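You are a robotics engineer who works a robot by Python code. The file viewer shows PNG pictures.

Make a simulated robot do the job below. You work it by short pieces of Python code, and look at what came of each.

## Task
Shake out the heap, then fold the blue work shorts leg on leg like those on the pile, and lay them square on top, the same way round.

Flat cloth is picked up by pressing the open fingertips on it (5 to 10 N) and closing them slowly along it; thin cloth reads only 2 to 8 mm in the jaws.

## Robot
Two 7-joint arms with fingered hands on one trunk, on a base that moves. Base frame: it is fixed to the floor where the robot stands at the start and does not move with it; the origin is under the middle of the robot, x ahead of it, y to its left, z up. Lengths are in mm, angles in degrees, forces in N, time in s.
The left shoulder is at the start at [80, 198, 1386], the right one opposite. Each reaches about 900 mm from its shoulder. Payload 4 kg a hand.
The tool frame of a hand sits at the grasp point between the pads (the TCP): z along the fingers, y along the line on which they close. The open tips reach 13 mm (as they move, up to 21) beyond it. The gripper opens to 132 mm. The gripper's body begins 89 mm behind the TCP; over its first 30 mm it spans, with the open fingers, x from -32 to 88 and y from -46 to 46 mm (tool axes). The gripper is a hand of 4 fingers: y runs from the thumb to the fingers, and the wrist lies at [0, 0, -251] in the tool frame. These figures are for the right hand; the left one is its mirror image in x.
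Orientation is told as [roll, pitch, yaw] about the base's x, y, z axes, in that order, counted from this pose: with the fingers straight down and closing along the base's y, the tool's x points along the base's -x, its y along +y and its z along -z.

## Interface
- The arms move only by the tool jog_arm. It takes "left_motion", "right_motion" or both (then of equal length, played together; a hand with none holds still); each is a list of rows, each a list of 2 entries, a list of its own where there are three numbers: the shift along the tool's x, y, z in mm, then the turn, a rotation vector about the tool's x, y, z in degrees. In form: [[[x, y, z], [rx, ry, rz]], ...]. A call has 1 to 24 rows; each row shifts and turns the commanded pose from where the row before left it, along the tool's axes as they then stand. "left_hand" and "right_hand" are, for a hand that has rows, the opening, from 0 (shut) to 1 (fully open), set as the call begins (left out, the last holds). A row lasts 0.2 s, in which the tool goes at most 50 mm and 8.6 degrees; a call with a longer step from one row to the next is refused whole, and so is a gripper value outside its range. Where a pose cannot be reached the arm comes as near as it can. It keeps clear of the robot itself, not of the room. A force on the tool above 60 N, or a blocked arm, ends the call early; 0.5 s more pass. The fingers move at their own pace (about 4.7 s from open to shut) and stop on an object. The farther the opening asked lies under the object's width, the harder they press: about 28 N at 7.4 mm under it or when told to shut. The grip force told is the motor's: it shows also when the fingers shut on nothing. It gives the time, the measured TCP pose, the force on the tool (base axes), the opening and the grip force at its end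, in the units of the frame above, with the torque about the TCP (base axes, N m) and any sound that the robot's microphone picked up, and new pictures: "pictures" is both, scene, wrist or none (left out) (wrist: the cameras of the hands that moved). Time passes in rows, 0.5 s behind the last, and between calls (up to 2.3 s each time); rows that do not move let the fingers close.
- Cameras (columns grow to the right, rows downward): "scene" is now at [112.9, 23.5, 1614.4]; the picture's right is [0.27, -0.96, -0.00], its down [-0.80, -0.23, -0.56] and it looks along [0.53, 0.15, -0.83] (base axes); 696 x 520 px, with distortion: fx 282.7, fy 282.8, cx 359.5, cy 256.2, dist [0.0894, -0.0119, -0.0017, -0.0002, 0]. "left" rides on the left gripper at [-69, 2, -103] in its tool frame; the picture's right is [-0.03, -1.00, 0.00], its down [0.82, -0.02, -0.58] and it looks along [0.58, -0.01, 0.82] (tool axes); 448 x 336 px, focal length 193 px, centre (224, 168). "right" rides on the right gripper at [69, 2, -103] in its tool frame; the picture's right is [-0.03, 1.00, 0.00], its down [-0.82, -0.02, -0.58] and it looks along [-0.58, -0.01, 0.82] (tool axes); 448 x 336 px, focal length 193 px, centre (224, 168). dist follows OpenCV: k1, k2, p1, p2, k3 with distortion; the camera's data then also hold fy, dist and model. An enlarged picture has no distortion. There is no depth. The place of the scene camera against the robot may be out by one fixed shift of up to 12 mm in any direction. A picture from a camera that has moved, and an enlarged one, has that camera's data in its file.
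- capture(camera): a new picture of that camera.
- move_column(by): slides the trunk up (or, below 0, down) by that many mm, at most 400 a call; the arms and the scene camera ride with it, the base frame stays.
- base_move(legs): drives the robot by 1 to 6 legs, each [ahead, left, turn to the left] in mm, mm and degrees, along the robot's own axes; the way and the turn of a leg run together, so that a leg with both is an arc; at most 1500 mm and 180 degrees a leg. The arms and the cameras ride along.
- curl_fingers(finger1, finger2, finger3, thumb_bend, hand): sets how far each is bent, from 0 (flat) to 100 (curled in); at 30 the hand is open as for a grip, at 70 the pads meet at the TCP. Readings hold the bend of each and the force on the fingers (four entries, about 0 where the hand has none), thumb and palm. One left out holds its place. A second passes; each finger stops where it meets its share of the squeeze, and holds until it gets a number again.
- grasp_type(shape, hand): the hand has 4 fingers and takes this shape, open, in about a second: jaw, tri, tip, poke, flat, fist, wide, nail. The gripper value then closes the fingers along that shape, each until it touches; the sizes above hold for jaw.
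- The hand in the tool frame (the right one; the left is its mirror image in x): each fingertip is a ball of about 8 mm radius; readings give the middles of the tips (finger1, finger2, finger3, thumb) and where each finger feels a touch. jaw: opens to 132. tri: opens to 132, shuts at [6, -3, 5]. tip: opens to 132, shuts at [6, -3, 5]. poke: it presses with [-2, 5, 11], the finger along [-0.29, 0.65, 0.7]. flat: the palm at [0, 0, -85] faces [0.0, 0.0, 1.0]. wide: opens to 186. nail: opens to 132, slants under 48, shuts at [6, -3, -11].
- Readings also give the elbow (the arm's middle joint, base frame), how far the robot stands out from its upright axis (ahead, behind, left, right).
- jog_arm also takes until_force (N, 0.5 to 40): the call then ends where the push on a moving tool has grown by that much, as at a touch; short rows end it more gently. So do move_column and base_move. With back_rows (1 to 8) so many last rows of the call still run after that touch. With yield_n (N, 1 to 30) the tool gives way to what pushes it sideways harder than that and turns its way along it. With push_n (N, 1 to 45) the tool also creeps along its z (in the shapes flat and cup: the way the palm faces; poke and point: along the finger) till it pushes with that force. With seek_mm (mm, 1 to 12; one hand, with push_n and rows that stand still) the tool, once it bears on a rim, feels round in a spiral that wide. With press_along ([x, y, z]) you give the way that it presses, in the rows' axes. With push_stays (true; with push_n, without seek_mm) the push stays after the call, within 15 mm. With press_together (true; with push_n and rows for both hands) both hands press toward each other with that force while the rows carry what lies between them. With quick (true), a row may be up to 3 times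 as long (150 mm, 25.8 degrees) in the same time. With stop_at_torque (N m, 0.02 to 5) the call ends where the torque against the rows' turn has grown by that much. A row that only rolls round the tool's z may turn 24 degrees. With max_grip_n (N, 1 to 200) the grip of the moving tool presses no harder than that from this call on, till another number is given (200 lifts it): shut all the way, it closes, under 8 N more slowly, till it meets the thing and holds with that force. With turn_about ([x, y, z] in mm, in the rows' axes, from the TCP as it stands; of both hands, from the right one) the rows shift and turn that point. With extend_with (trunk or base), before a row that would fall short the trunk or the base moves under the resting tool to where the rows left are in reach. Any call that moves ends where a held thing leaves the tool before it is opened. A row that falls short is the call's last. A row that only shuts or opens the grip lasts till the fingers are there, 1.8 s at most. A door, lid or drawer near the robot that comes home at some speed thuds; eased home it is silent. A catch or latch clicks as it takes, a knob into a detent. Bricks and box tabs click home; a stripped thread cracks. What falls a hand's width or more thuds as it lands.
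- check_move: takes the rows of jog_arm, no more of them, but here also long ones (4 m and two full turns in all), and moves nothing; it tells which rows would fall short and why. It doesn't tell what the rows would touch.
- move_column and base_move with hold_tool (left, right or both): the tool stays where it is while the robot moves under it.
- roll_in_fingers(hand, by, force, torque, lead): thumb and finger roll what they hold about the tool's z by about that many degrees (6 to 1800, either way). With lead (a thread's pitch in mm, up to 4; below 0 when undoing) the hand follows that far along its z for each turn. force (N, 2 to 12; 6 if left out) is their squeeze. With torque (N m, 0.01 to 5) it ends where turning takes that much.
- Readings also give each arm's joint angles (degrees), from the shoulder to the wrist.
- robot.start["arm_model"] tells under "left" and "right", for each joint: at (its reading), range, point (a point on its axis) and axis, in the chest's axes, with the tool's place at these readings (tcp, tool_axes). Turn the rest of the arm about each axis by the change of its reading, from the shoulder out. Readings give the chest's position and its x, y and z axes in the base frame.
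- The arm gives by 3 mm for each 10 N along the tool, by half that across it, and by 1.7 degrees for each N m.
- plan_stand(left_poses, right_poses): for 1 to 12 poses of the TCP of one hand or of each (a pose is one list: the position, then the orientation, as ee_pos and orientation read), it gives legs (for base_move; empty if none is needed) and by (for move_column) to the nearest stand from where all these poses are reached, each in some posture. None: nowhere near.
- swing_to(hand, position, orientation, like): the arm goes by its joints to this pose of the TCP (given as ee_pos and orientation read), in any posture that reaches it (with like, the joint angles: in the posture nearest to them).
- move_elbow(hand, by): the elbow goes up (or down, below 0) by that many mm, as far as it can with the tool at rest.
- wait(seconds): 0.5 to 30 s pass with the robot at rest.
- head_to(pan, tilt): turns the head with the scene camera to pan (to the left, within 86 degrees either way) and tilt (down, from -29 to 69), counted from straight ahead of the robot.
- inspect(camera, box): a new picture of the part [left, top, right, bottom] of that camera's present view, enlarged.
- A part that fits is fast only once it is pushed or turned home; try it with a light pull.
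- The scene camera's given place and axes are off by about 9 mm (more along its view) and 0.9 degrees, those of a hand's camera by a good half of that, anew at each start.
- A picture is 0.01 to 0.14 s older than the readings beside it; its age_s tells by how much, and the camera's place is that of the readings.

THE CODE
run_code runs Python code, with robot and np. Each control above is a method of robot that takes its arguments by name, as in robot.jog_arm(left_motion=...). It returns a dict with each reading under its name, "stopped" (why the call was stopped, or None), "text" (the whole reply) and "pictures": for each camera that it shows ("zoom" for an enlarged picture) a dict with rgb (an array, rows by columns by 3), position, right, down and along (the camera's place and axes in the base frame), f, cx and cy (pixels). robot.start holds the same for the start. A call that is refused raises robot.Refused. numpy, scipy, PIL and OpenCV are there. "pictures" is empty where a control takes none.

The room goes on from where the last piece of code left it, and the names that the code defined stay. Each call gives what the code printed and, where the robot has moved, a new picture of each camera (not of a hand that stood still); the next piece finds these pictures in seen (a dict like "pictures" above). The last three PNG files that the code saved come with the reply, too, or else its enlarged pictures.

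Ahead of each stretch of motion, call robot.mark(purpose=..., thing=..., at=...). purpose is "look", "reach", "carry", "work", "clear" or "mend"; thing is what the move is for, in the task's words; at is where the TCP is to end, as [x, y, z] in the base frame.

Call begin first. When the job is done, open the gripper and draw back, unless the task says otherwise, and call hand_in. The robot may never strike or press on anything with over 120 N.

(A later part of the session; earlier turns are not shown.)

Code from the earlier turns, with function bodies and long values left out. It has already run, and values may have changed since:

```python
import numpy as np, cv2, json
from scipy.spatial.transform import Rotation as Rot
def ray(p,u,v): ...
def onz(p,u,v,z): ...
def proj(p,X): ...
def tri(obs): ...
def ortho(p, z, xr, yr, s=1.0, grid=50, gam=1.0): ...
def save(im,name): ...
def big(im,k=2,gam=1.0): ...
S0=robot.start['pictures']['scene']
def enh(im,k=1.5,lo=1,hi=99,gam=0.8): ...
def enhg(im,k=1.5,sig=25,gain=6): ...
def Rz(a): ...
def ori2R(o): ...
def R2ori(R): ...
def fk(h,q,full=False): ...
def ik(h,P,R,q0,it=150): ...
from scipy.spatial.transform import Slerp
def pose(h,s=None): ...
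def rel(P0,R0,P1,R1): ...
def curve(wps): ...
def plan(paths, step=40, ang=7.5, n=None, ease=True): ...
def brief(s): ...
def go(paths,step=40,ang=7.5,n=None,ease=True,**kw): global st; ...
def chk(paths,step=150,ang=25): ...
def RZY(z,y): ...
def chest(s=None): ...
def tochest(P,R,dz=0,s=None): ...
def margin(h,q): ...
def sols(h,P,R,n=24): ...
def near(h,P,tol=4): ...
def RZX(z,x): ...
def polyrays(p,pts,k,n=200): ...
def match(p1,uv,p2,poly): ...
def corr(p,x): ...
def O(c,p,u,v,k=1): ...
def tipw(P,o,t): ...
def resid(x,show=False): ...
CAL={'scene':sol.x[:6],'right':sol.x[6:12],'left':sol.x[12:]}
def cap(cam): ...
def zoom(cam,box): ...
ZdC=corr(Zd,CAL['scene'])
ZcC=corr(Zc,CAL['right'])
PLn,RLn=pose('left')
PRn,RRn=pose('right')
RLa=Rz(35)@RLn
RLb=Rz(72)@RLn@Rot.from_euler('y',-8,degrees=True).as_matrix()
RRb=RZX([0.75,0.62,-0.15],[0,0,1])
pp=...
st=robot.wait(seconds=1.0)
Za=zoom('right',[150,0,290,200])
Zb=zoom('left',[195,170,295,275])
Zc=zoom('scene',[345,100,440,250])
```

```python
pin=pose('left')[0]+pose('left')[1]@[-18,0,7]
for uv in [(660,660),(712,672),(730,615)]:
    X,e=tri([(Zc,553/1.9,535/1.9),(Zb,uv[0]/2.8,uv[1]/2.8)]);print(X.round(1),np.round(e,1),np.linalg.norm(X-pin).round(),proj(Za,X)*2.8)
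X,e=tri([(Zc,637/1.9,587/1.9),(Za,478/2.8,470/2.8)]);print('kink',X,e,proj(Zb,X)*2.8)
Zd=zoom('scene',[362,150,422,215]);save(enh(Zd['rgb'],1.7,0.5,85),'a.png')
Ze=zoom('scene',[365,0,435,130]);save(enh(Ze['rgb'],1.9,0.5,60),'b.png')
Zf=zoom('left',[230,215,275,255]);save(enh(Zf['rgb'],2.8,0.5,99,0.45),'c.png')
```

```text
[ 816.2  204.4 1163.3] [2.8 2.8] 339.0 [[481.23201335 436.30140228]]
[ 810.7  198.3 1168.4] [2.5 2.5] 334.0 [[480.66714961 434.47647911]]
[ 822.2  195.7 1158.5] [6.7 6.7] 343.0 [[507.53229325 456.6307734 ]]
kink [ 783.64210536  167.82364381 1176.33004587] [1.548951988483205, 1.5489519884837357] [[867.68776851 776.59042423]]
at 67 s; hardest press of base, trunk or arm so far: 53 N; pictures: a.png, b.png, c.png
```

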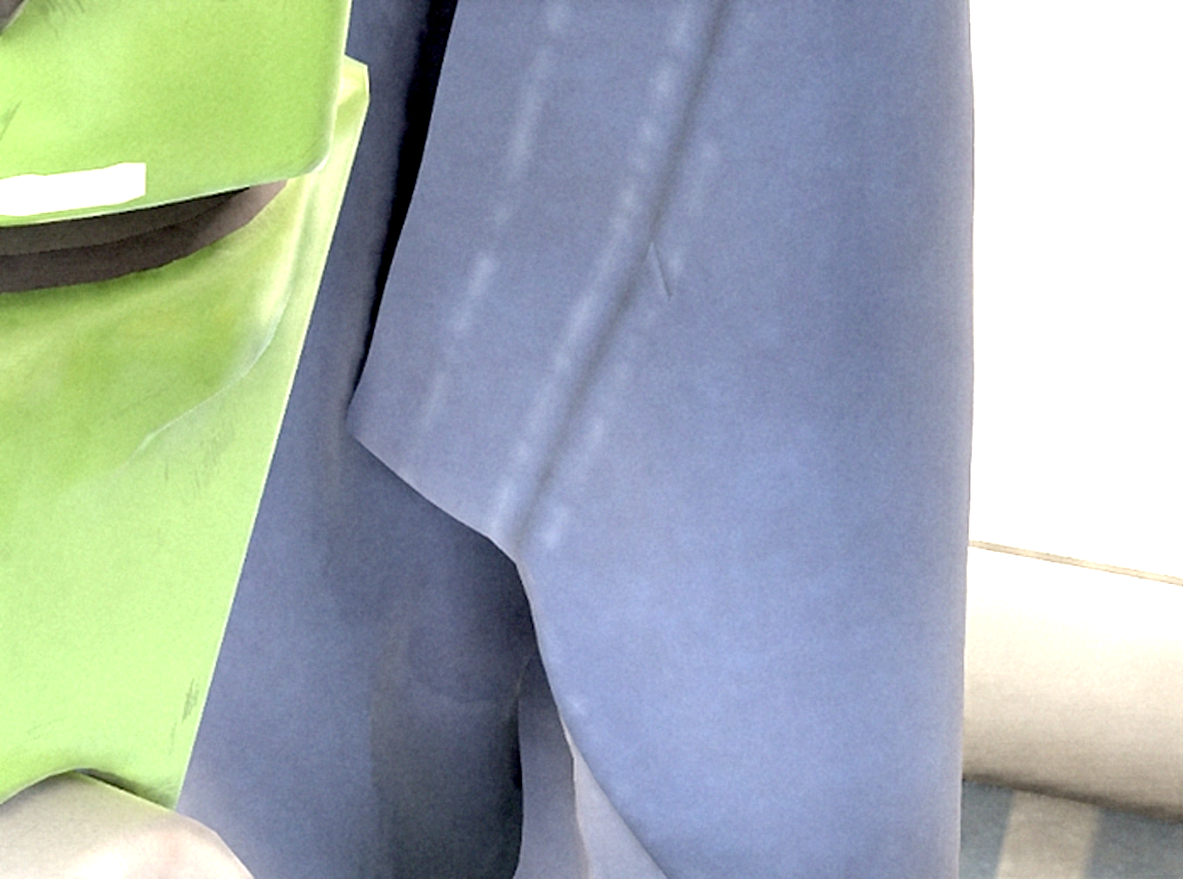

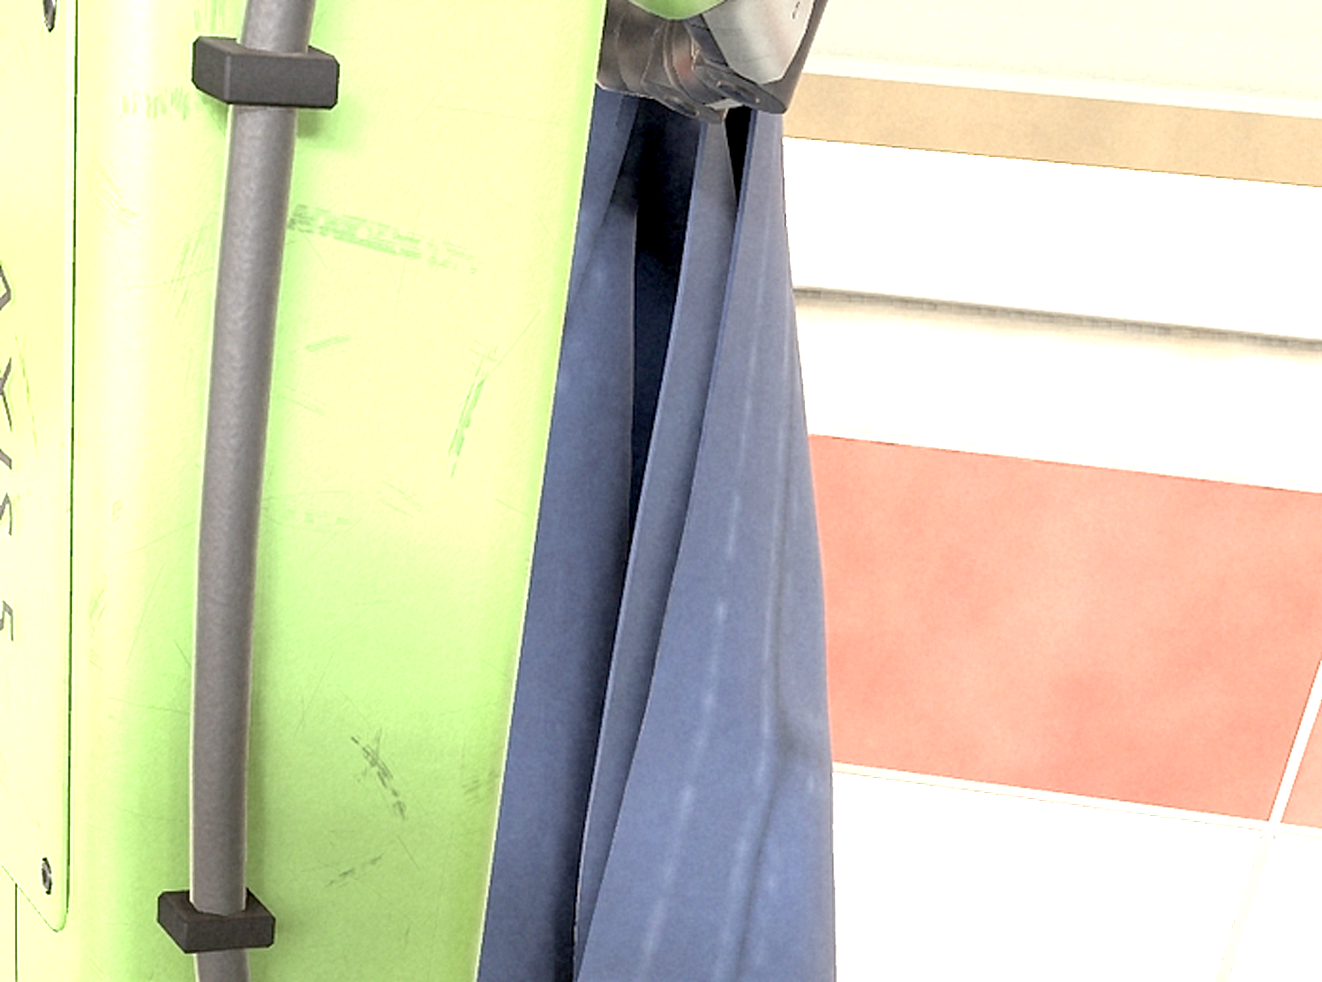

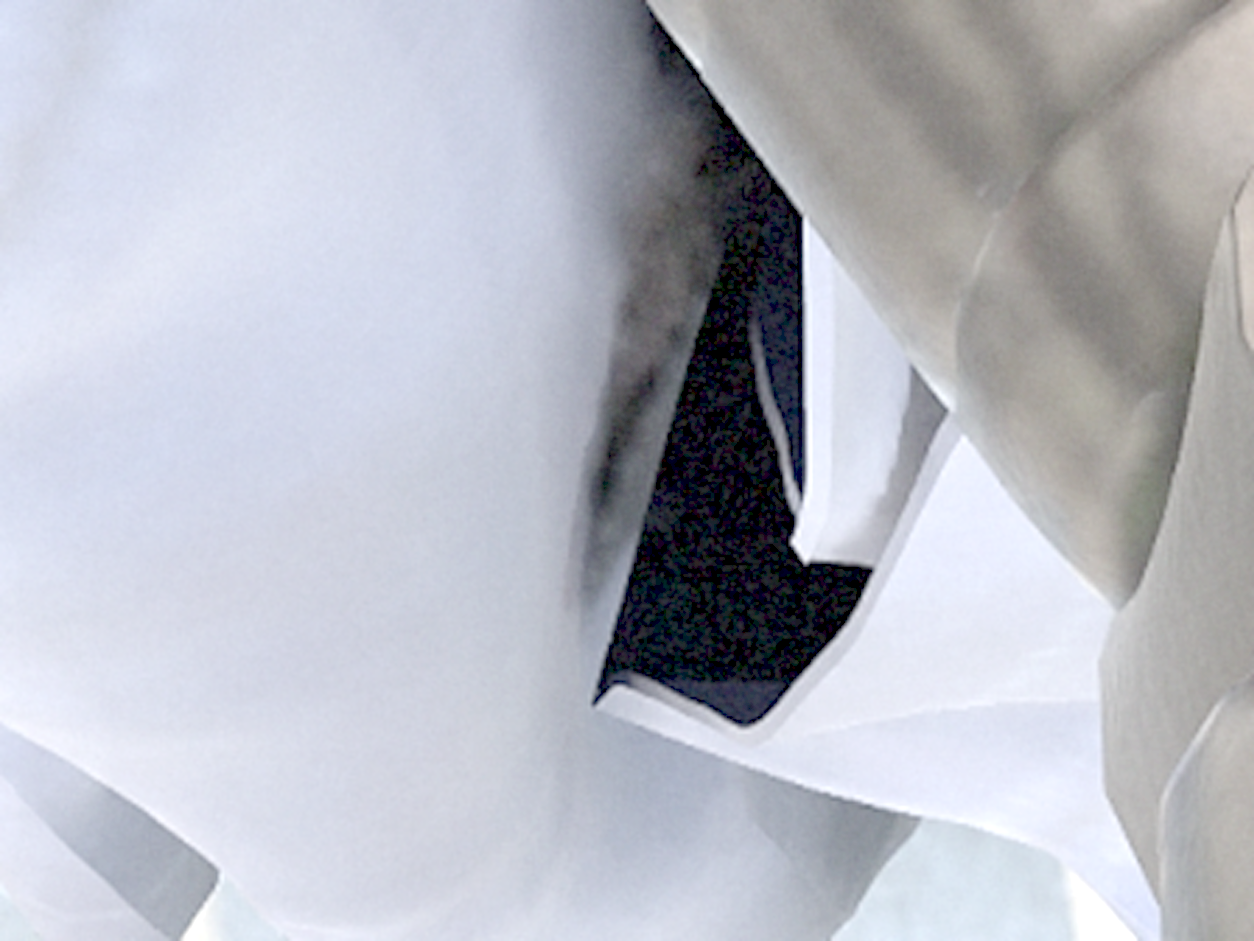

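```python
def segd(a,b,c,d):
    t=np.linspace(0,1,12)[:,None];A=a+(b-a)*t;B=c+(d-c)*t
    return np.linalg.norm(A[:,None]-B[None],axis=2).min()
def caps(h,q):
    p,r,pts,axs=fk(h,q,True);sg=1 if h=='right' else -1
    return [('up1',pts[1],pts[2],65),('up2',pts[2],pts[3],62),('fore',pts[3],pts[5],58),('wr',pts[5],p-r[:,2]*110,52),('fing',p-r[:,2]*85,p-r[:,2]*5,28),('cam',p+r@[69*sg,2,-103],p+r@[45*sg,2,-130],22)]
def sim(paths,dz=0,q0=None,start=None,N=6,s=None):
    s=s or st
    q={h:np.array((q0 or {}).get(h,s[h+'_joint angles']),float) for h in('left','right')}
    cs={h:curve([(start or {}).get(h,pose(h,s))]+list(w)) for h,w in paths.items()}
    m=len(list(paths.values())[0]);c,C=chest(s)
    for x in np.linspace(0,m,m*N+1):
        o=''
        for h in cs:
            P,R=cs[h](np.array([x]));q[h],e=ik(h,*tochest(P[0],R[0].as_matrix(),dz,s),q[h])
            o+=f" {h[0]} {q[h].round().astype(int).tolist()}"+(f" ERR{e:.0f}" if e>1 else '')
        cl=min((segd(a[1],a[2],b[1],b[2])-a[3]-b[3],a[0],b[0]) for a in caps('left',q['left']) for b in caps('right',q['right']))
        low=min(min(a[1][2],a[2][2])-a[3] for h in q for a in caps(h,q[h])[:4])+c[2]+dz
        if abs(x*2-round(x*2))<1e-6 or 'ERR' in o or cl[0]<15: print(f'{x:.2f}',o,'gap %.0f %s-%s'%cl,'low %.0f'%low)
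    return q
PLn,RLn=pose('left');PRn,RRn=pose('right')
RLa=Rz(22)@RLn;RLb=Rz(45)@RLn@Rot.from_euler('y',-6,degrees=True).as_matrix()
RRb=RZX([0.86,0.5,-0.12],[0,0,1])
pp={'left':[(np.array([900.,235,1492]),RLa),(np.array([945.,275,1495]),RLb)],
    'right':[(np.array([755.,55,1235]),Slerp([0,1],Rot.from_matrix([RRn,RRb]))(0.4).as_matrix()),(np.array([795.,175,1215]),RRb)]}
sim(pp);chk(pp)
```

```text
0.00  l [-13, 35, 70, 62, 38, -137, 131] r [11, -41, 74, 99, 86, -90, 61] gap 197 fore-cam low 1067
0.50  l [-14, 42, 62, 60, 24, -132, 131] r [5, -37, 72, 94, 77, -81, 62] gap 179 fore-cam low 1064
1.00  l [-15, 49, 55, 54, 11, -127, 134] r [-3, -33, 70, 90, 66, -70, 64] gap 152 fore-cam low 1062
1.50  l [-16, 55, 47, 50, -3, -120, 138] r [-14, -31, 69, 86, 49, -56, 73] gap 114 fore-cam low 1061
2.00  l [-16, 62, 39, 44, -16, -115, 145] r [-28, -26, 68, 78, 24, -43, 90] gap 70 up2-wr low 1064
every row is in reach
left fingertips at the last pose, as now bent (base frame): [[953.0, 286.0, 1511.0], [938.0, 281.0, 1479.0], [943.0, 274.0, 1477.0], [960.0, 275.0, 1509.0]]
right fingertips at the last pose, as now bent (base frame): [[820.0, 149.0, 1232.0], [816.0, 146.0, 1196.0], [781.0, 206.0, 1197.0], [785.0, 208.0, 1232.0]]
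at 70 s; hardest press of base, trunk or arm so far: 53 N; pictures: scene
```

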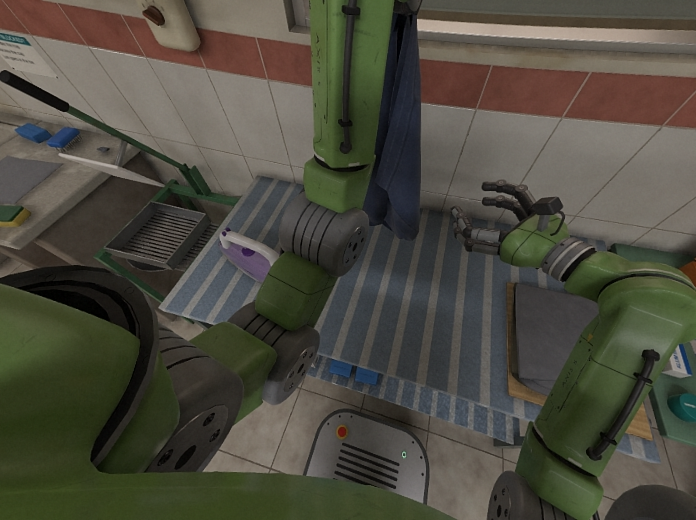

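```python
S0c=corr(S0,CAL['scene']);print([onz(S0c,u,v,817).round() for u,v in [(187,238),(277,140.5),(582.5,211),(590,381)]])
robot.mark(purpose='reach',thing='blue work shorts (other side of the waistband)',at=[910,255,1185])
go(pp,step=22,ang=5,right_hand=0.3)
st=robot.wait(seconds=1.5)
S5=cap('scene');R6=cap('right');L5=cap('left')
Za=zoom('right',[140,0,310,170]);save(enh(Za['rgb'],2.8,0.5,85),'a.png')
Zb=zoom('left',[195,170,295,275]);save(enh(Zb['rgb'],2.8,0.5,90),'b.png')
```

```text
[array([539., 804., 817.]), array([1158.,  745.,  817.]), array([1042., -546.,  817.]), array([ 418., -486.,  817.])]
t 70.1 stopped stopped in row 1 (right hand): the arm was blocked (upper arm on the robot's body); the commanded pose is now the measured one chest z 1377.6 base [191.6, 118.4, -5.1]
left [840.8, 187.9, 1486.6] [24.1, -57.8, -31.0] F [1.8, -0.3, -5.3] w 0.0 grip 28.8 [0.0, 0.0, 0.0, 0.0, 0.0, 0.0] q [-13.2, 34.7, 70.7, 62.7, 38.0, -137.1, 130.7]
right [690.8, 8.0, 1245.5] [48.0, 71.0, -88.0] F [-0.1, -2.0, -2.7] w 43.4 grip 3.4 [0.1, 0.1, 0.0, 0.0, 0.1, 0.0] q [11.1, -41.5, 73.6, 98.8, 85.9, -90.5, 60.7]
["left joints allow a turn about the tool's z of: [320.0, -50.0]", "right joints allow a turn about the tool's z of: [0.0, -250.0]", 'the right upper arm leant on something, up to 24 N', 'hardest press of base, trunk or arm so far: 53 N', 'stops so far: 2', "stopped in row 1 (right hand): the arm was blocked (upper arm on the robot's body); the commanded pose is now the measured one"]
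at 72 s; hardest press of base, trunk or arm so far: 53 N; pictures: scene, right, a.png, b.png
```

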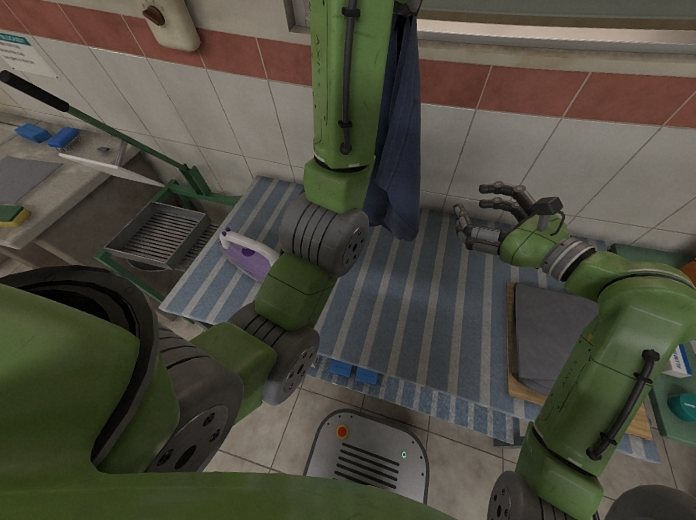

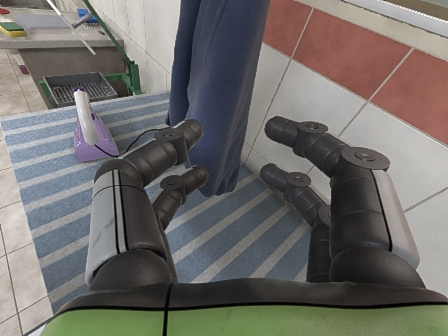

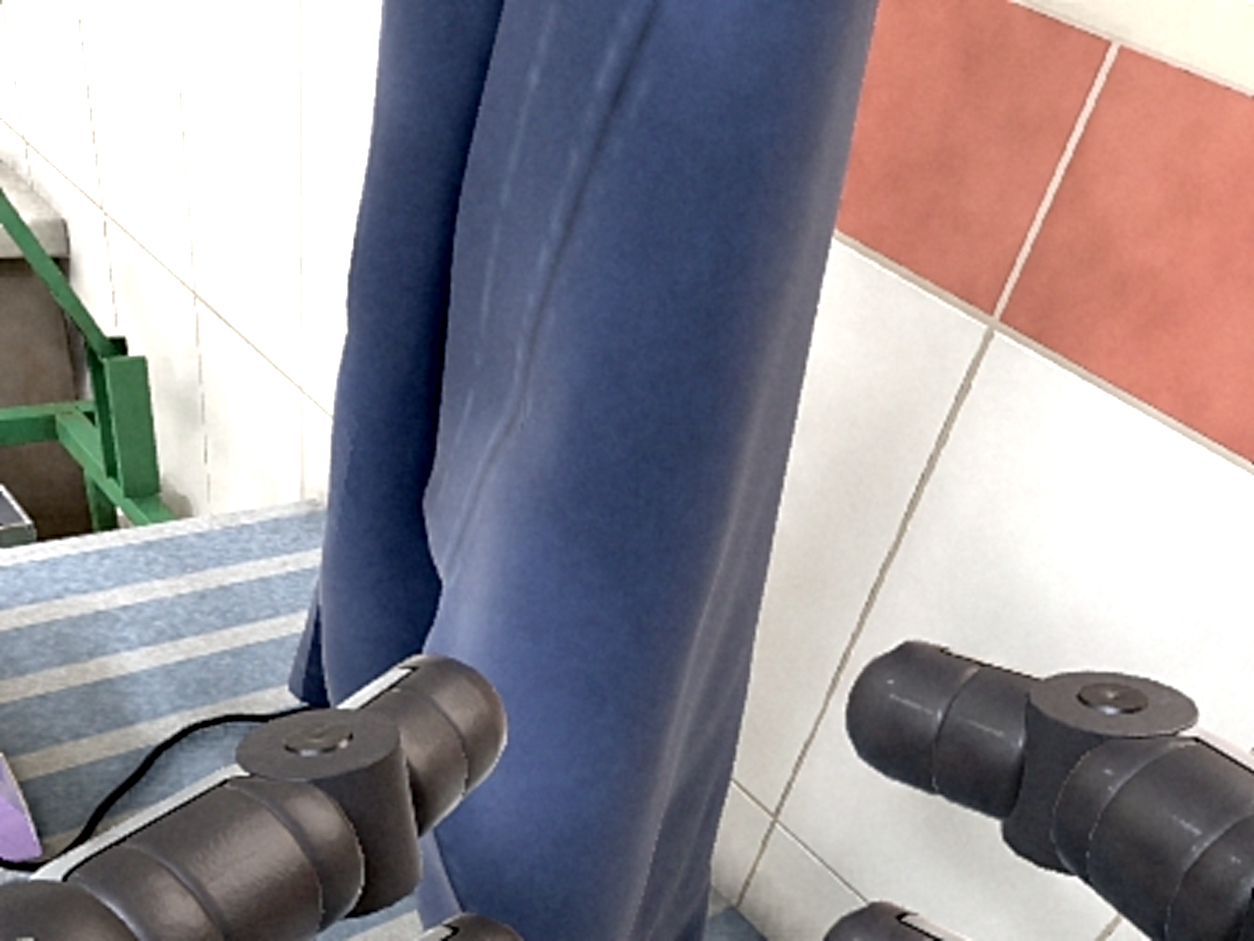

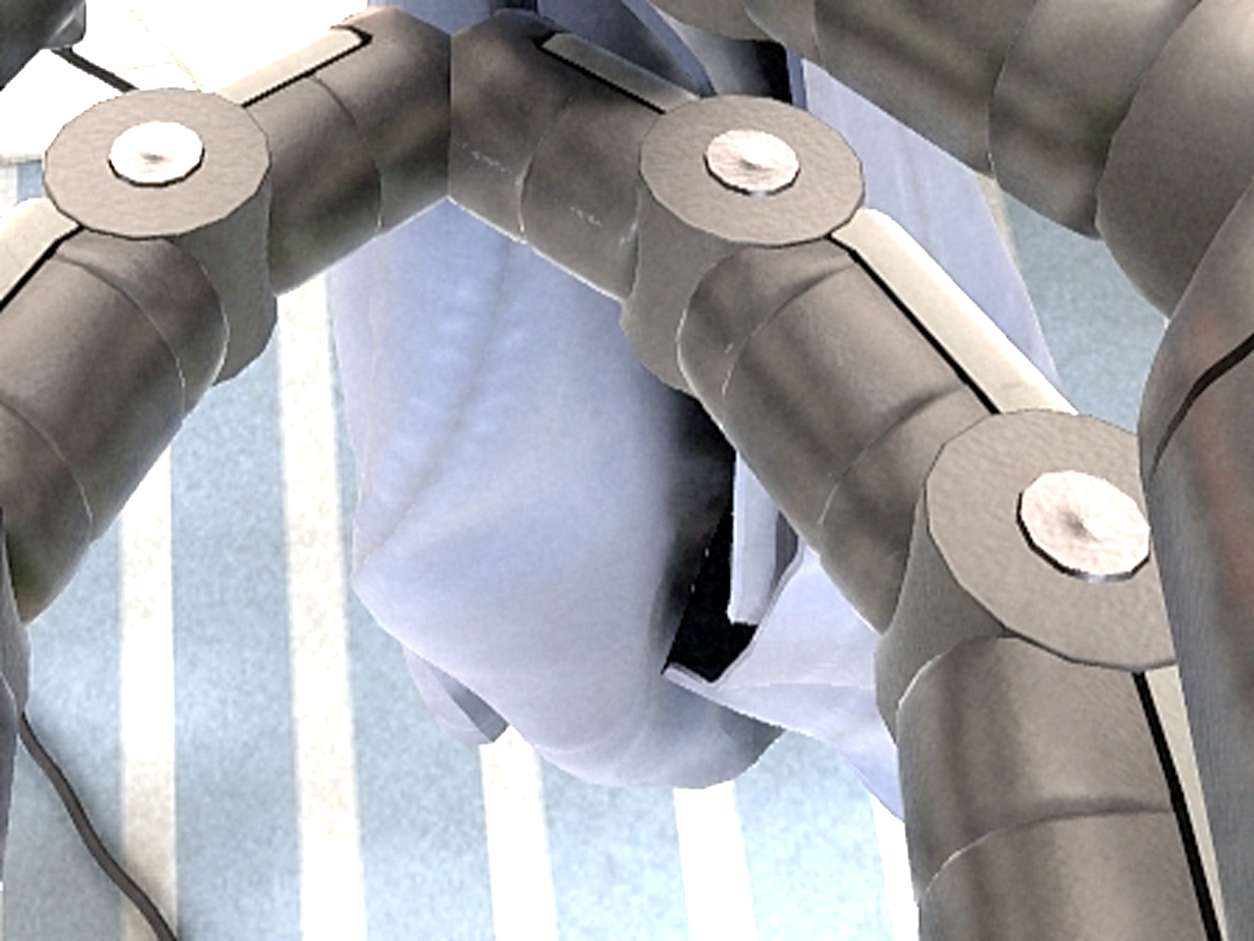

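```python
robot.mark(purpose='mend',thing='right arm off the trunk',at=[691,8,1245])
st=robot.move_elbow(hand='right',by=-40);brief(st);print(st['right_elbow'])
```

```text
t 73.2 stopped None chest z 1377.6 base [191.6, 118.4, -5.1]
left [840.8, 187.9, 1486.6] [24.1, -57.8, -31.0] F [1.9, -0.3, -5.3] w 0.0 grip 27.8 [0.0, 0.1, 0.0, 0.0, 0.1, 0.1] q [-13.2, 34.7, 70.7, 62.7, 38.1, -137.1, 130.7]
right [690.8, 8.0, 1245.5] [48.0, 71.0, -88.0] F [-0.1, -2.0, -2.7] w 39.4 grip 0.2 [0.0, 0.1, 0.0, 0.0, 0.0, 0.0] q [11.1, -41.5, 73.6, 98.8, 85.9, -90.5, 60.7]
['the right upper arm leant on something, up to 19 N', 'hardest press of base, trunk or arm so far: 53 N', 'stops so far: 2']
[262.0, -86.0, 1129.0]
at 73 s; hardest press of base, trunk or arm so far: 53 N; pictures: scene
```

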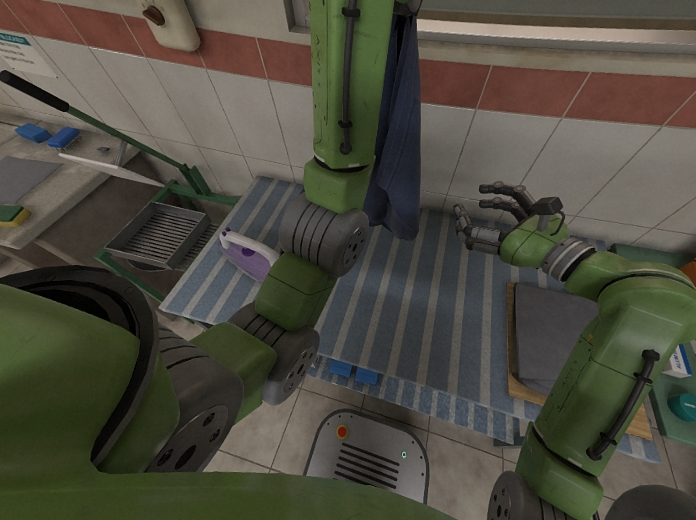

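```python
print(st['text'][-600:])
PRn,RRn=pose('right')
go({'right':[(PRn+[62,50,10],RRn)]},n=2,ease=False)
```

```text
ght_fingertips: [[17.7, 28.0, 5.1], [-17.9, 26.7, 5.1], [-17.7, -27.5, 4.6], [18.0, -27.7, 5.6]]
right_joint angles: [11.1, -41.5, 73.6, 98.8, 85.9, -90.5, 60.7]
right_elbow: [262.0, -86.0, 1129.0]
the right upper arm leant on something, up to 19 N
trunk travel left (down, up): [-787.0, 53.0]
robot x, y, heading: [191.6, 118.4, -5.1]
stands out: [670.0, 280.0, 280.0, 300.0]
chest position: [195.3, 119.2, 1377.6]
chest axes: [[0.9961, -0.0879, -0.0023], [0.0879, 0.9961, 0.0002], [0.0022, -0.0004, 1.0]]
head pan, tilt: [15.9, 56.2]
hardest press of base, trunk or arm so far: 53 N
stops so far: 2
t 75.3 stopped stopped in row 2 (right hand): the arm was blocked; the commanded pose is now the measured one chest z 1378.1 base [191.6, 118.4, -5.1]
left [840.6, 188.0, 1486.3] [24.1, -57.9, -31.0] F [1.6, -0.2, -5.4] w 0.0 grip 27.9 [0.1, 0.0, 0.0, 0.0, 0.1, 0.1] q [-13.2, 34.4, 70.8, 63.0, 38.0, -137.0, 130.7]
right [692.8, 8.9, 1245.7] [47.9, 71.0, -88.1] F [-1.0, -3.0, -3.9] w 39.4 grip 0.1 [0.0, 0.0, 0.0, 0.0, 0.0, 0.0] q [10.8, -41.2, 73.7, 98.3, 85.6, -90.2, 60.6]
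["right joints allow a turn about the tool's z of: [0.0, -250.0]", 'the right upper arm leant on something, up to 35 N', 'hardest press of base, trunk or arm so far: 53 N', 'stops so far: 3', 'stopped in row 2 (right hand): the arm was blocked; the commanded pose is now the measured one']
at 75 s; hardest press of base, trunk or arm so far: 53 N; pictures: scene
```

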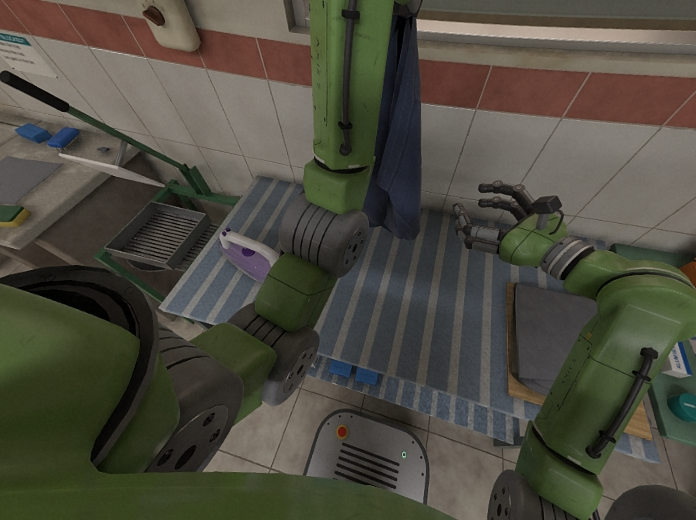

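```python
PRn,RRn=pose('right')
go({'right':[(PRn+[5,-45,50],RRn)]},n=3,ease=False);print(st['right_elbow'])
```

```text
t 77.0 stopped None chest z 1386.2 base [191.6, 118.4, -5.1]
left [840.8, 187.6, 1486.4] [24.1, -57.9, -31.0] F [2.6, 0.4, -5.8] w 0.0 grip 28.0 [0.0, 0.1, 0.0, 0.0, 0.1, 0.0] q [-13.2, 32.7, 70.7, 64.5, 37.7, -136.5, 130.4]
right [698.0, -36.4, 1295.8] [47.6, 71.0, -88.3] F [-0.4, -1.1, -3.1] w 39.4 grip 0.1 [0.0, 0.0, 0.1, 0.0, 0.1, 0.1] q [19.3, -35.2, 80.4, 91.2, 95.7, -100.9, 67.2]
["right joints allow a turn about the tool's z of: [30.0, -260.0]", 'hardest press of base, trunk or arm so far: 53 N', 'stops so far: 3']
[298.0, -104.0, 1156.0]
at 77 s; hardest press of base, trunk or arm so far: 53 N; pictures: scene, right
```

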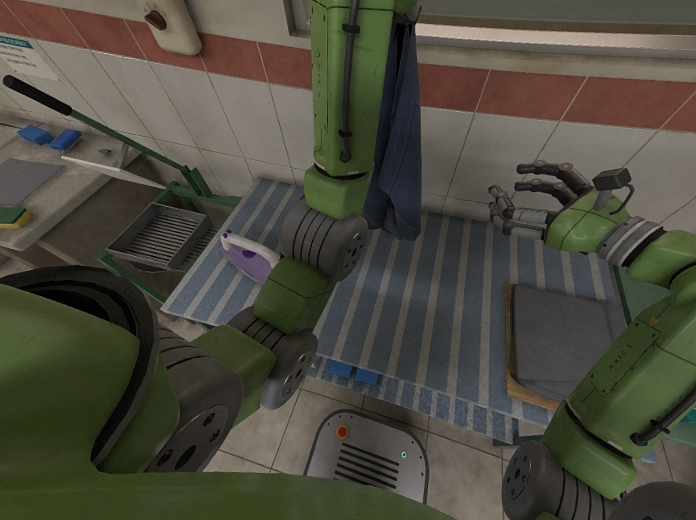

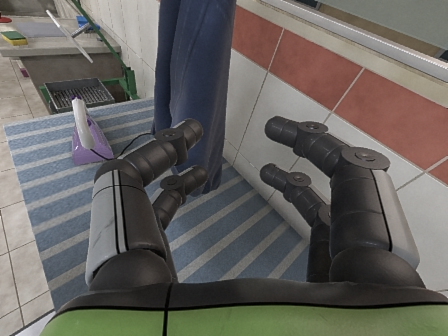

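```python
def sim(paths,dz=0,q0=None,start=None,N=6,s=None,every=0.5):
    s=s or st
    q={h:np.array((q0 or {}).get(h,s[h+'_joint angles']),float) for h in('left','right')}
    cs={h:curve([(start or {}).get(h,pose(h,s))]+list(w)) for h,w in paths.items()}
    m=len(list(paths.values())[0]);c,C=chest(s)
    for x in np.linspace(0,m,m*N+1):
        o='';bad=False
        for h in cs:
            P,R=cs[h](np.array([x]));q[h],e=ik(h,*tochest(P[0],R[0].as_matrix(),dz,s),q[h])
            el=fk(h,q[h],True)[2][3]
            o+=f" {h[0]} {q[h].round().astype(int).tolist()} el{el.round().astype(int).tolist()}"+(f" ERR{e:.0f}" if e>1 else '')
            if el[0]<190 and el[2]<-228: o+=' BODY'
        cl=min((segd(a[1],a[2],b[1],b[2])-a[3]-b[3],a[0],b[0]) for a in caps('left',q['left']) for b in caps('right',q['right']))
        low=min(min(a[1][2],a[2][2])-a[3] for h in q for a in caps(h,q[h])[:4])+c[2]+dz
        if abs(x/every-round(x/every))<1e-6 or 'ERR' in o or 'BODY' in o or cl[0]<15: print(f'{x:.2f}',o,'gap %.0f %s-%s'%cl,'low %.0f'%low)
    return q
PLn,RLn=pose('left');PRn,RRn=pose('right')
RLa=Rz(22)@RLn@Rot.from_euler('y',-4,degrees=True).as_matrix();RLb=Rz(45)@RLn@Rot.from_euler('y',-8,degrees=True).as_matrix()
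RRb=RZX([0.85,0.5,-0.2],[0,0,1])
pp={'left':[(np.array([905.,205,1545]),RLa),(np.array([955.,225,1580]),RLb)],
    'right':[(np.array([775.,10,1320]),Slerp([0,1],Rot.from_matrix([RRn,RRb]))(0.35).as_matrix()),(np.array([835.,160,1315]),RRb)]}
sim(pp);chk(pp)
```

```text
0.00  l [-13, 33, 70, 64, 38, -136, 130] el[319, 141, -67] r [19, -35, 80, 91, 95, -101, 67] el[125, -214, -230] BODY gap 228 fore-fing low 1094
0.50  l [-16, 46, 60, 59, 21, -130, 130] el[339, 121, -36] r [13, -28, 81, 84, 87, -95, 71] el[155, -215, -220] gap 200 fore-cam low 1104
1.00  l [-18, 57, 51, 51, 5, -123, 132] el[353, 105, -5] r [5, -22, 80, 80, 75, -87, 74] el[176, -206, -214] gap 160 fore-cam low 1110
1.50  l [-20, 69, 40, 42, -9, -116, 138] el[364, 93, 30] r [-7, -19, 79, 76, 56, -76, 83] el[188, -183, -211] gap 115 fore-cam low 1113
2.00  l [-21, 84, 26, 29, -22, -112, 149] el[370, 87, 76] r [-23, -10, 76, 68, 32, -65, 97] el[205, -144, -202] gap 56 up2-fore low 1122
every row is in reach
left fingertips at the last pose, as now bent (base frame): [[964.0, 236.0, 1595.0], [949.0, 232.0, 1563.0], [954.0, 224.0, 1561.0], [971.0, 224.0, 1593.0]]
right fingertips at the last pose, as now bent (base frame): [[857.0, 139.0, 1332.0], [851.0, 137.0, 1296.0], [823.0, 184.0, 1296.0], [829.0, 188.0, 1332.0]]
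at 77 s; hardest press of base, trunk or arm so far: 53 N; pictures: scene
```

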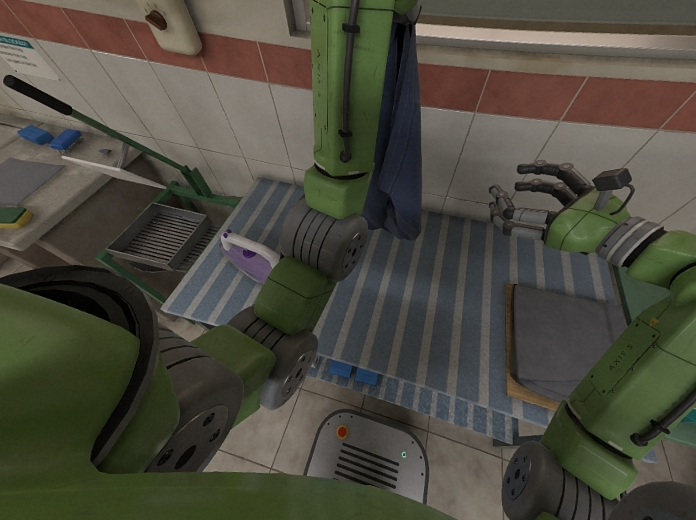

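```python
RRb=RZX([0.84,0.53,-0.1],[0,0,1])
pp={'left':[(np.array([910.,215,1550]),RLa),(np.array([958.,240,1580]),RLb)],
    'right':[(np.array([785.,5,1315]),Slerp([0,1],Rot.from_matrix([RRn,RRb]))(0.3).as_matrix()),(np.array([840.,165,1300]),RRb)]}
sim(pp,every=1)
robot.mark(purpose='reach',thing='blue work shorts (other side of the waistband)',at=[915,232,1275])
go(pp,step=20,ang=4.5,right_hand=0.3)
```

```text
0.00  l [-13, 33, 70, 64, 38, -136, 130] el[319, 141, -67] r [19, -35, 80, 91, 95, -101, 67] el[125, -214, -230] BODY gap 228 fore-fing low 1094
1.00  l [-17, 58, 50, 51, 6, -122, 132] el[356, 112, 0] r [6, -20, 78, 78, 78, -85, 70] el[182, -209, -217] gap 179 fore-cam low 1108
2.00  l [-19, 83, 27, 30, -21, -111, 147] el[373, 95, 73] r [-22, -12, 72, 69, 35, -53, 88] el[196, -149, -219] gap 87 up2-fore low 1105
t 81.3 stopped None chest z 1386.2 base [191.6, 118.4, -5.1]
left [958.6, 240.6, 1579.8] [30.6, -65.1, 6.4] F [1.7, 0.6, -6.1] w 0.0 grip 28.0 [0.0, 0.0, 0.0, 0.0, 0.0, 0.0] q [-19.2, 82.4, 28.7, 30.1, -20.6, -111.2, 147.3]
right [841.1, 164.0, 1300.1] [-0.3, 84.2, -148.1] F [0.2, -2.6, -1.7] w 39.4 grip 0.0 [0.0, 0.0, 0.1, 0.1, 0.1, 0.0] q [-22.3, -13.0, 72.4, 68.5, 35.0, -53.3, 87.6]
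["left joints allow a turn about the tool's z of: [320.0, -20.0]", "right joints allow a turn about the tool's z of: [90.0, -270.0]", 'hardest press of base, trunk or arm so far: 53 N', 'stops so far: 3']
at 81 s; hardest press of base, trunk or arm so far: 53 N; pictures: scene, right, left
```

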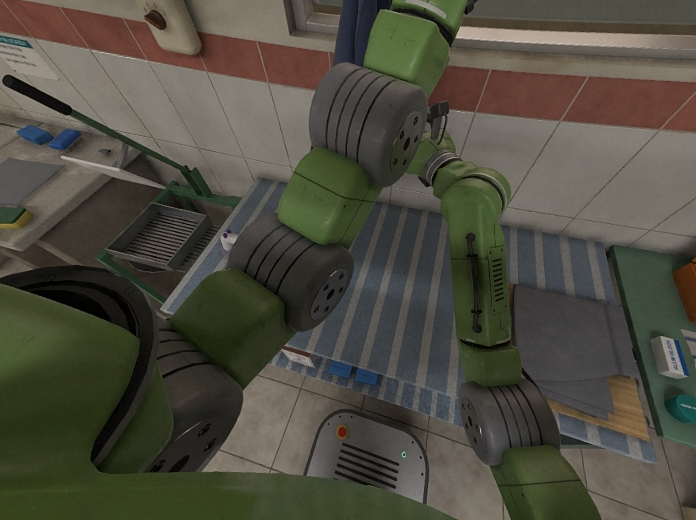

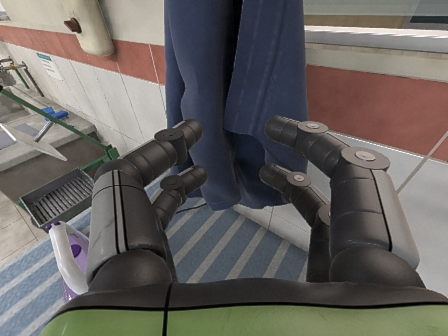

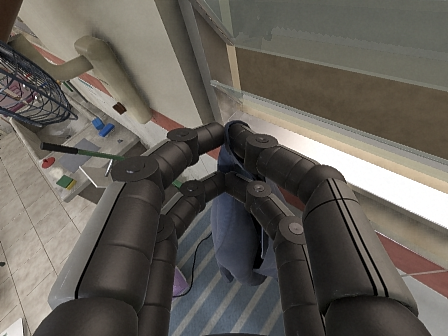

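```python
R6=cap('right');L5=cap('left')
Za=zoom('right',[150,0,320,170]);save(enh(Za['rgb'],2.8,0.5,80,0.7),'a.png')
Zb=zoom('left',[205,195,305,290]);save(enh(Zb['rgb'],2.8,0.5,95,0.6),'b.png')
Zc=zoom('right',[185,90,295,215]);save(enh(Zc['rgb'],2.8,0.5,85,0.6),'c.png')
```

```text
at 82 s; hardest press of base, trunk or arm so far: 53 N; pictures: a.png, b.png, c.png
```

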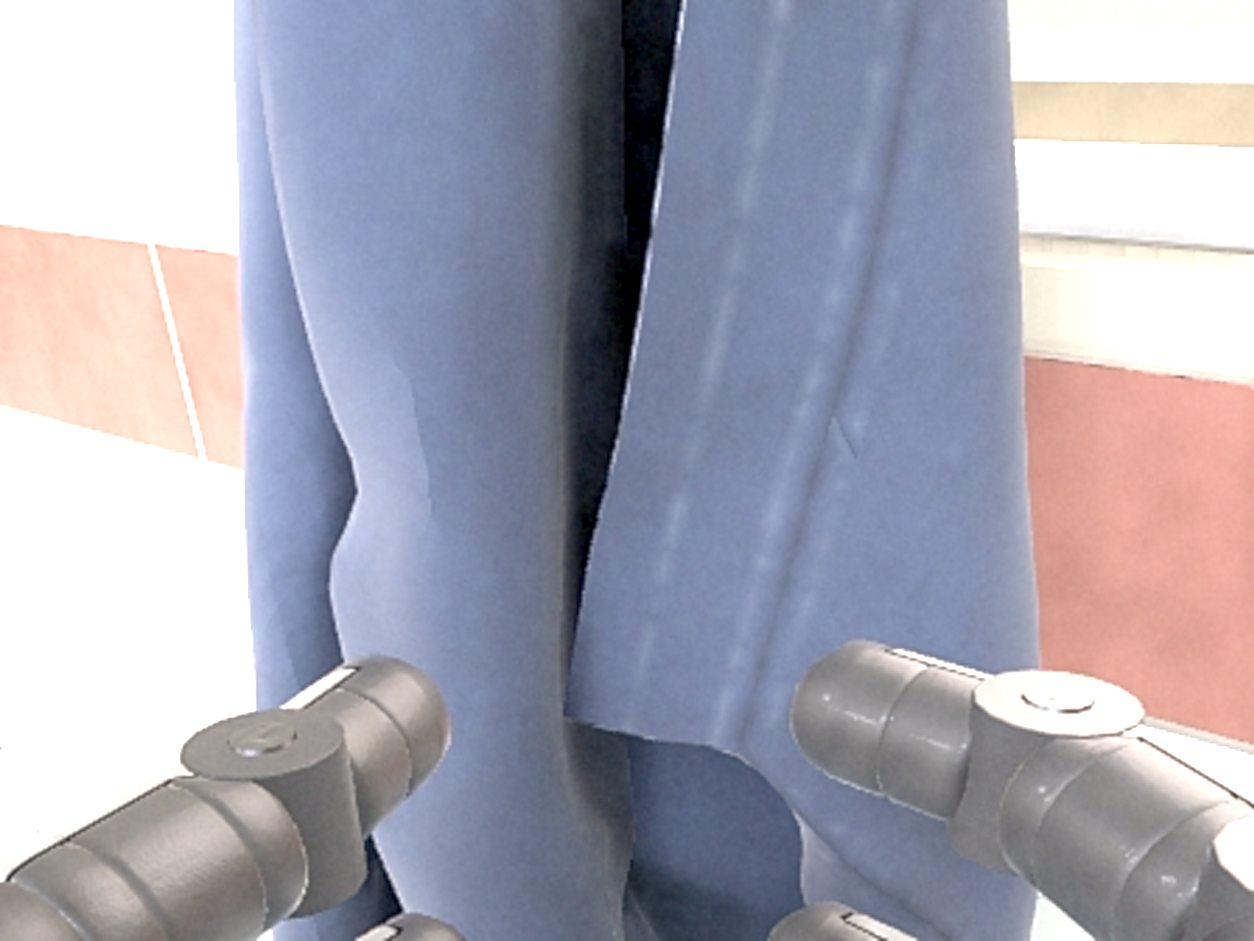

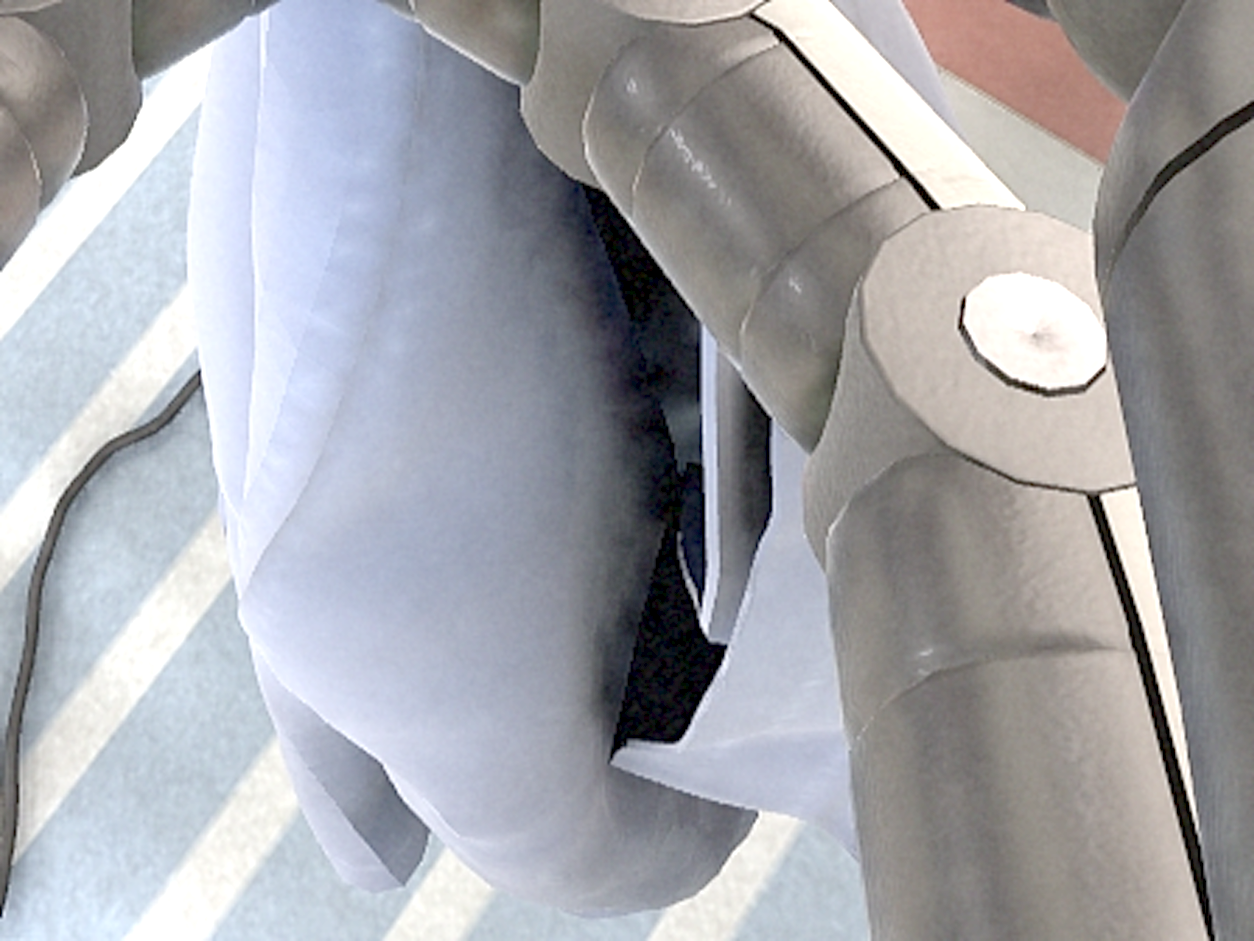

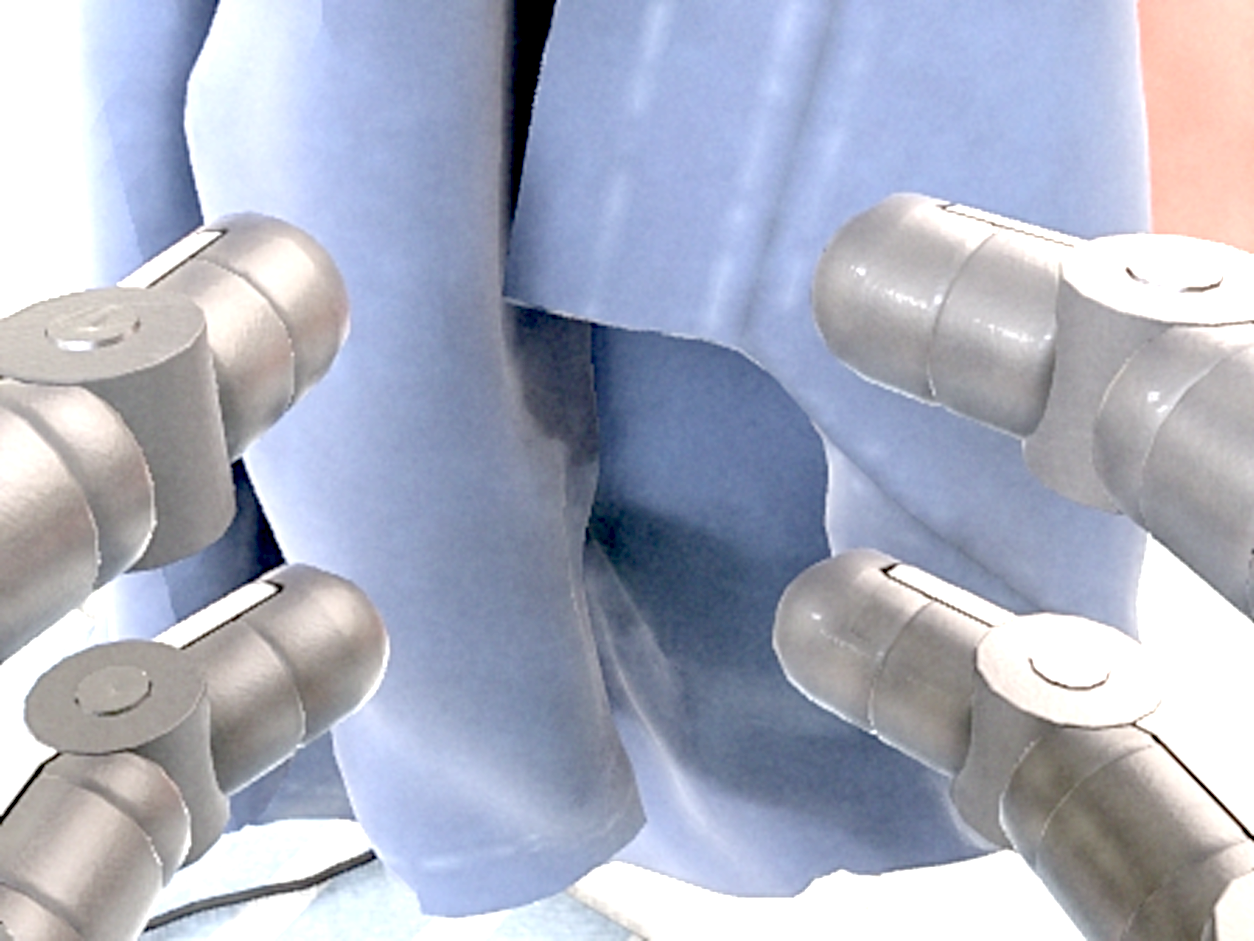

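```python
C1,e=tri([(Zc,505/2.8,298/2.8),(Zb,615/2.8,762/2.8)]);print(C1,e)
side=polyrays(Zb,[(612,762),(700,795),(800,820),(857,858)],2.8)
for uv in [(600,322),(680,338),(740,350),(790,395)]: print('side',uv,match(Zc,np.array(uv)/2.8,Zb,side))
we=polyrays(Zb,[(625,742),(682,742),(725,660),(770,520),(772,420)],2.8)
for uv in [(578,620),(598,520),(622,420),(640,300)]: print('waist',uv,match(Za,np.array(uv)/2.8,Zb,we))
print('hem',tri([(Zc,422/2.8,915/2.8),(Zb,403/2.8,886/2.8)]))
for z in(1230,1260,1290): print([onz(Zb,u/2.8,v/2.8,z).round() for u,v in[(245,600),(400,790),(580,915),(750,820),(680,480),(712,640)]])
```

```text
[ 924.81675955  225.03553631 1262.1337906 ] [0.9946832865632932, 0.9946832865634768]
side (600, 322) (array([ 929. ,  208.6, 1260.2]), 0.05)
side (680, 338) (array([ 933.7,  196.6, 1258.3]), 0.0)
side (740, 350) (array([ 935.3,  186.8, 1258.2]), 0.05)
side (790, 395) (array([ 936.4,  179.8, 1251.5]), 1.52)
waist (578, 620) (array([ 928.5,  222.3, 1283.9]), 0.07)
waist (598, 520) (array([ 929.2,  217.7, 1305.2]), 0.08)
waist (622, 420) (array([ 930.4,  212.9, 1323.6]), 0.06)
waist (640, 300) (array([ 932.3,  210.7, 1342.6]), 0.01)
hem (array([ 885.41860742,  249.57071955, 1131.2018194 ]), [21.402955069453128, 21.402955069453203])
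[array([ 908.,  313., 1230.]), array([ 896.,  264., 1230.]), array([ 898.,  221., 1230.]), array([ 931.,  201., 1230.]), array([ 981.,  245., 1230.]), array([ 956.,  223., 1230.])]
[array([ 908.,  305., 1260.]), array([ 897.,  258., 1260.]), array([ 899.,  219., 1260.]), array([ 930.,  200., 1260.]), array([ 976.,  241., 1260.]), array([ 953.,  221., 1260.])]
[array([ 908.,  296., 1290.]), array([ 898.,  253., 1290.]), array([ 900.,  216., 1290.]), array([ 929.,  199., 1290.]), array([ 972.,  237., 1290.]), array([ 950.,  218., 1290.])]
at 82 s; hardest press of base, trunk or arm so far: 53 N; pictures: none, as the robot has not moved
```

```python
nn=np.array([0.965,0.26,0]);ll=np.array([-0.26,0.965,0]);up=np.array([0,0,1.])
RG2=RZX(nn*np.cos(np.radians(42))+up*np.sin(np.radians(42)),ll)
PG2=C1-ll*27+up*19
pre2=PG2-RG2[:,2]*55
PRn,RRn=pose('right')
pp={'right':[(np.array([850.,170,1262]),Slerp([0,1],Rot.from_matrix([RRn,RG2]))(0.65).as_matrix()),(pre2,RG2),(PG2,RG2)]}
sim(pp);chk(pp)
```

```text
0.00  r [-22, -13, 72, 68, 35, -53, 87] el[195, -150, -218] gap 88 up2-fore low 1106
0.17  r [-26, -15, 69, 71, 22, -45, 83] el[183, -148, -230] BODY gap 86 up2-fore low 1094
0.33  r [-29, -15, 65, 73, 7, -37, 82] el[174, -146, -241] BODY gap 91 up2-fore low 1083
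0.50  r [-31, -14, 60, 74, -11, -29, 84] el[170, -143, -253] BODY gap 101 up2-fore low 1071
0.67  r [-33, -10, 51, 76, -34, -23, 93] el[170, -138, -269] BODY gap 117 up2-fore low 1056
0.83  r [-34, -2, 35, 82, -59, -20, 106] el[175, -132, -289] BODY gap 139 up2-fore low 1035
1.00  r [-35, 8, 15, 89, -89, -19, 125] el[182, -126, -305] BODY gap 164 up2-fore low 1019
1.17  r [-35, 14, 6, 90, -108, -21, 139] el[188, -123, -308] BODY gap 179 up1-fore low 1016
1.50  r [-34, 23, -4, 84, -137, -29, 163] el[207, -112, -302] gap 203 up1-fore low 1023
1.83  r [-33, 33, -12, 74, -150, -42, 172] el[234, -99, -285] ERR3 gap 195 up1-up1 low 1033
2.00  r [-32, 36, -12, 68, -152, -48, 172] el[246, -93, -276] ERR7 gap 189 up1-up1 low 1025
2.17  r [-32, 37, -12, 66, -152, -48, 172] el[252, -89, -271] ERR8 gap 186 up1-up1 low 1027
2.33  r [-32, 38, -12, 65, -152, -48, 172] el[258, -86, -266] ERR8 gap 183 up1-up2 low 1031
2.50  r [-32, 40, -12, 63, -152, -48, 172] el[264, -83, -261] ERR9 gap 179 up1-up2 low 1037
2.67  r [-32, 41, -12, 62, -152, -48, 172] el[269, -80, -255] ERR9 gap 176 up1-up2 low 1045
2.83  r [-32, 43, -12, 61, -152, -47, 172] el[275, -77, -250] ERR8 gap 172 up1-up2 low 1053
3.00  r [-31, 44, -12, 61, -153, -46, 172] el[281, -75, -244] ERR8 gap 168 up1-up2 low 1063
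right hand would fall short: row 5 (row 5: joint 7 at its end (1 is at the shoulder); short by 41.0 mm and 8.0 degrees; another posture of the arm reaches the last pose; with extend_with the robot looks for a place from which the rows are in reach)
right fingertips at the last pose, as now bent (base frame): [[912.0, 213.0, 1306.0], [922.0, 178.0, 1305.0], [958.0, 188.0, 1264.0], [949.0, 222.0, 1264.0]]
at 82 s; hardest press of base, trunk or arm so far: 53 N; pictures: scene
```

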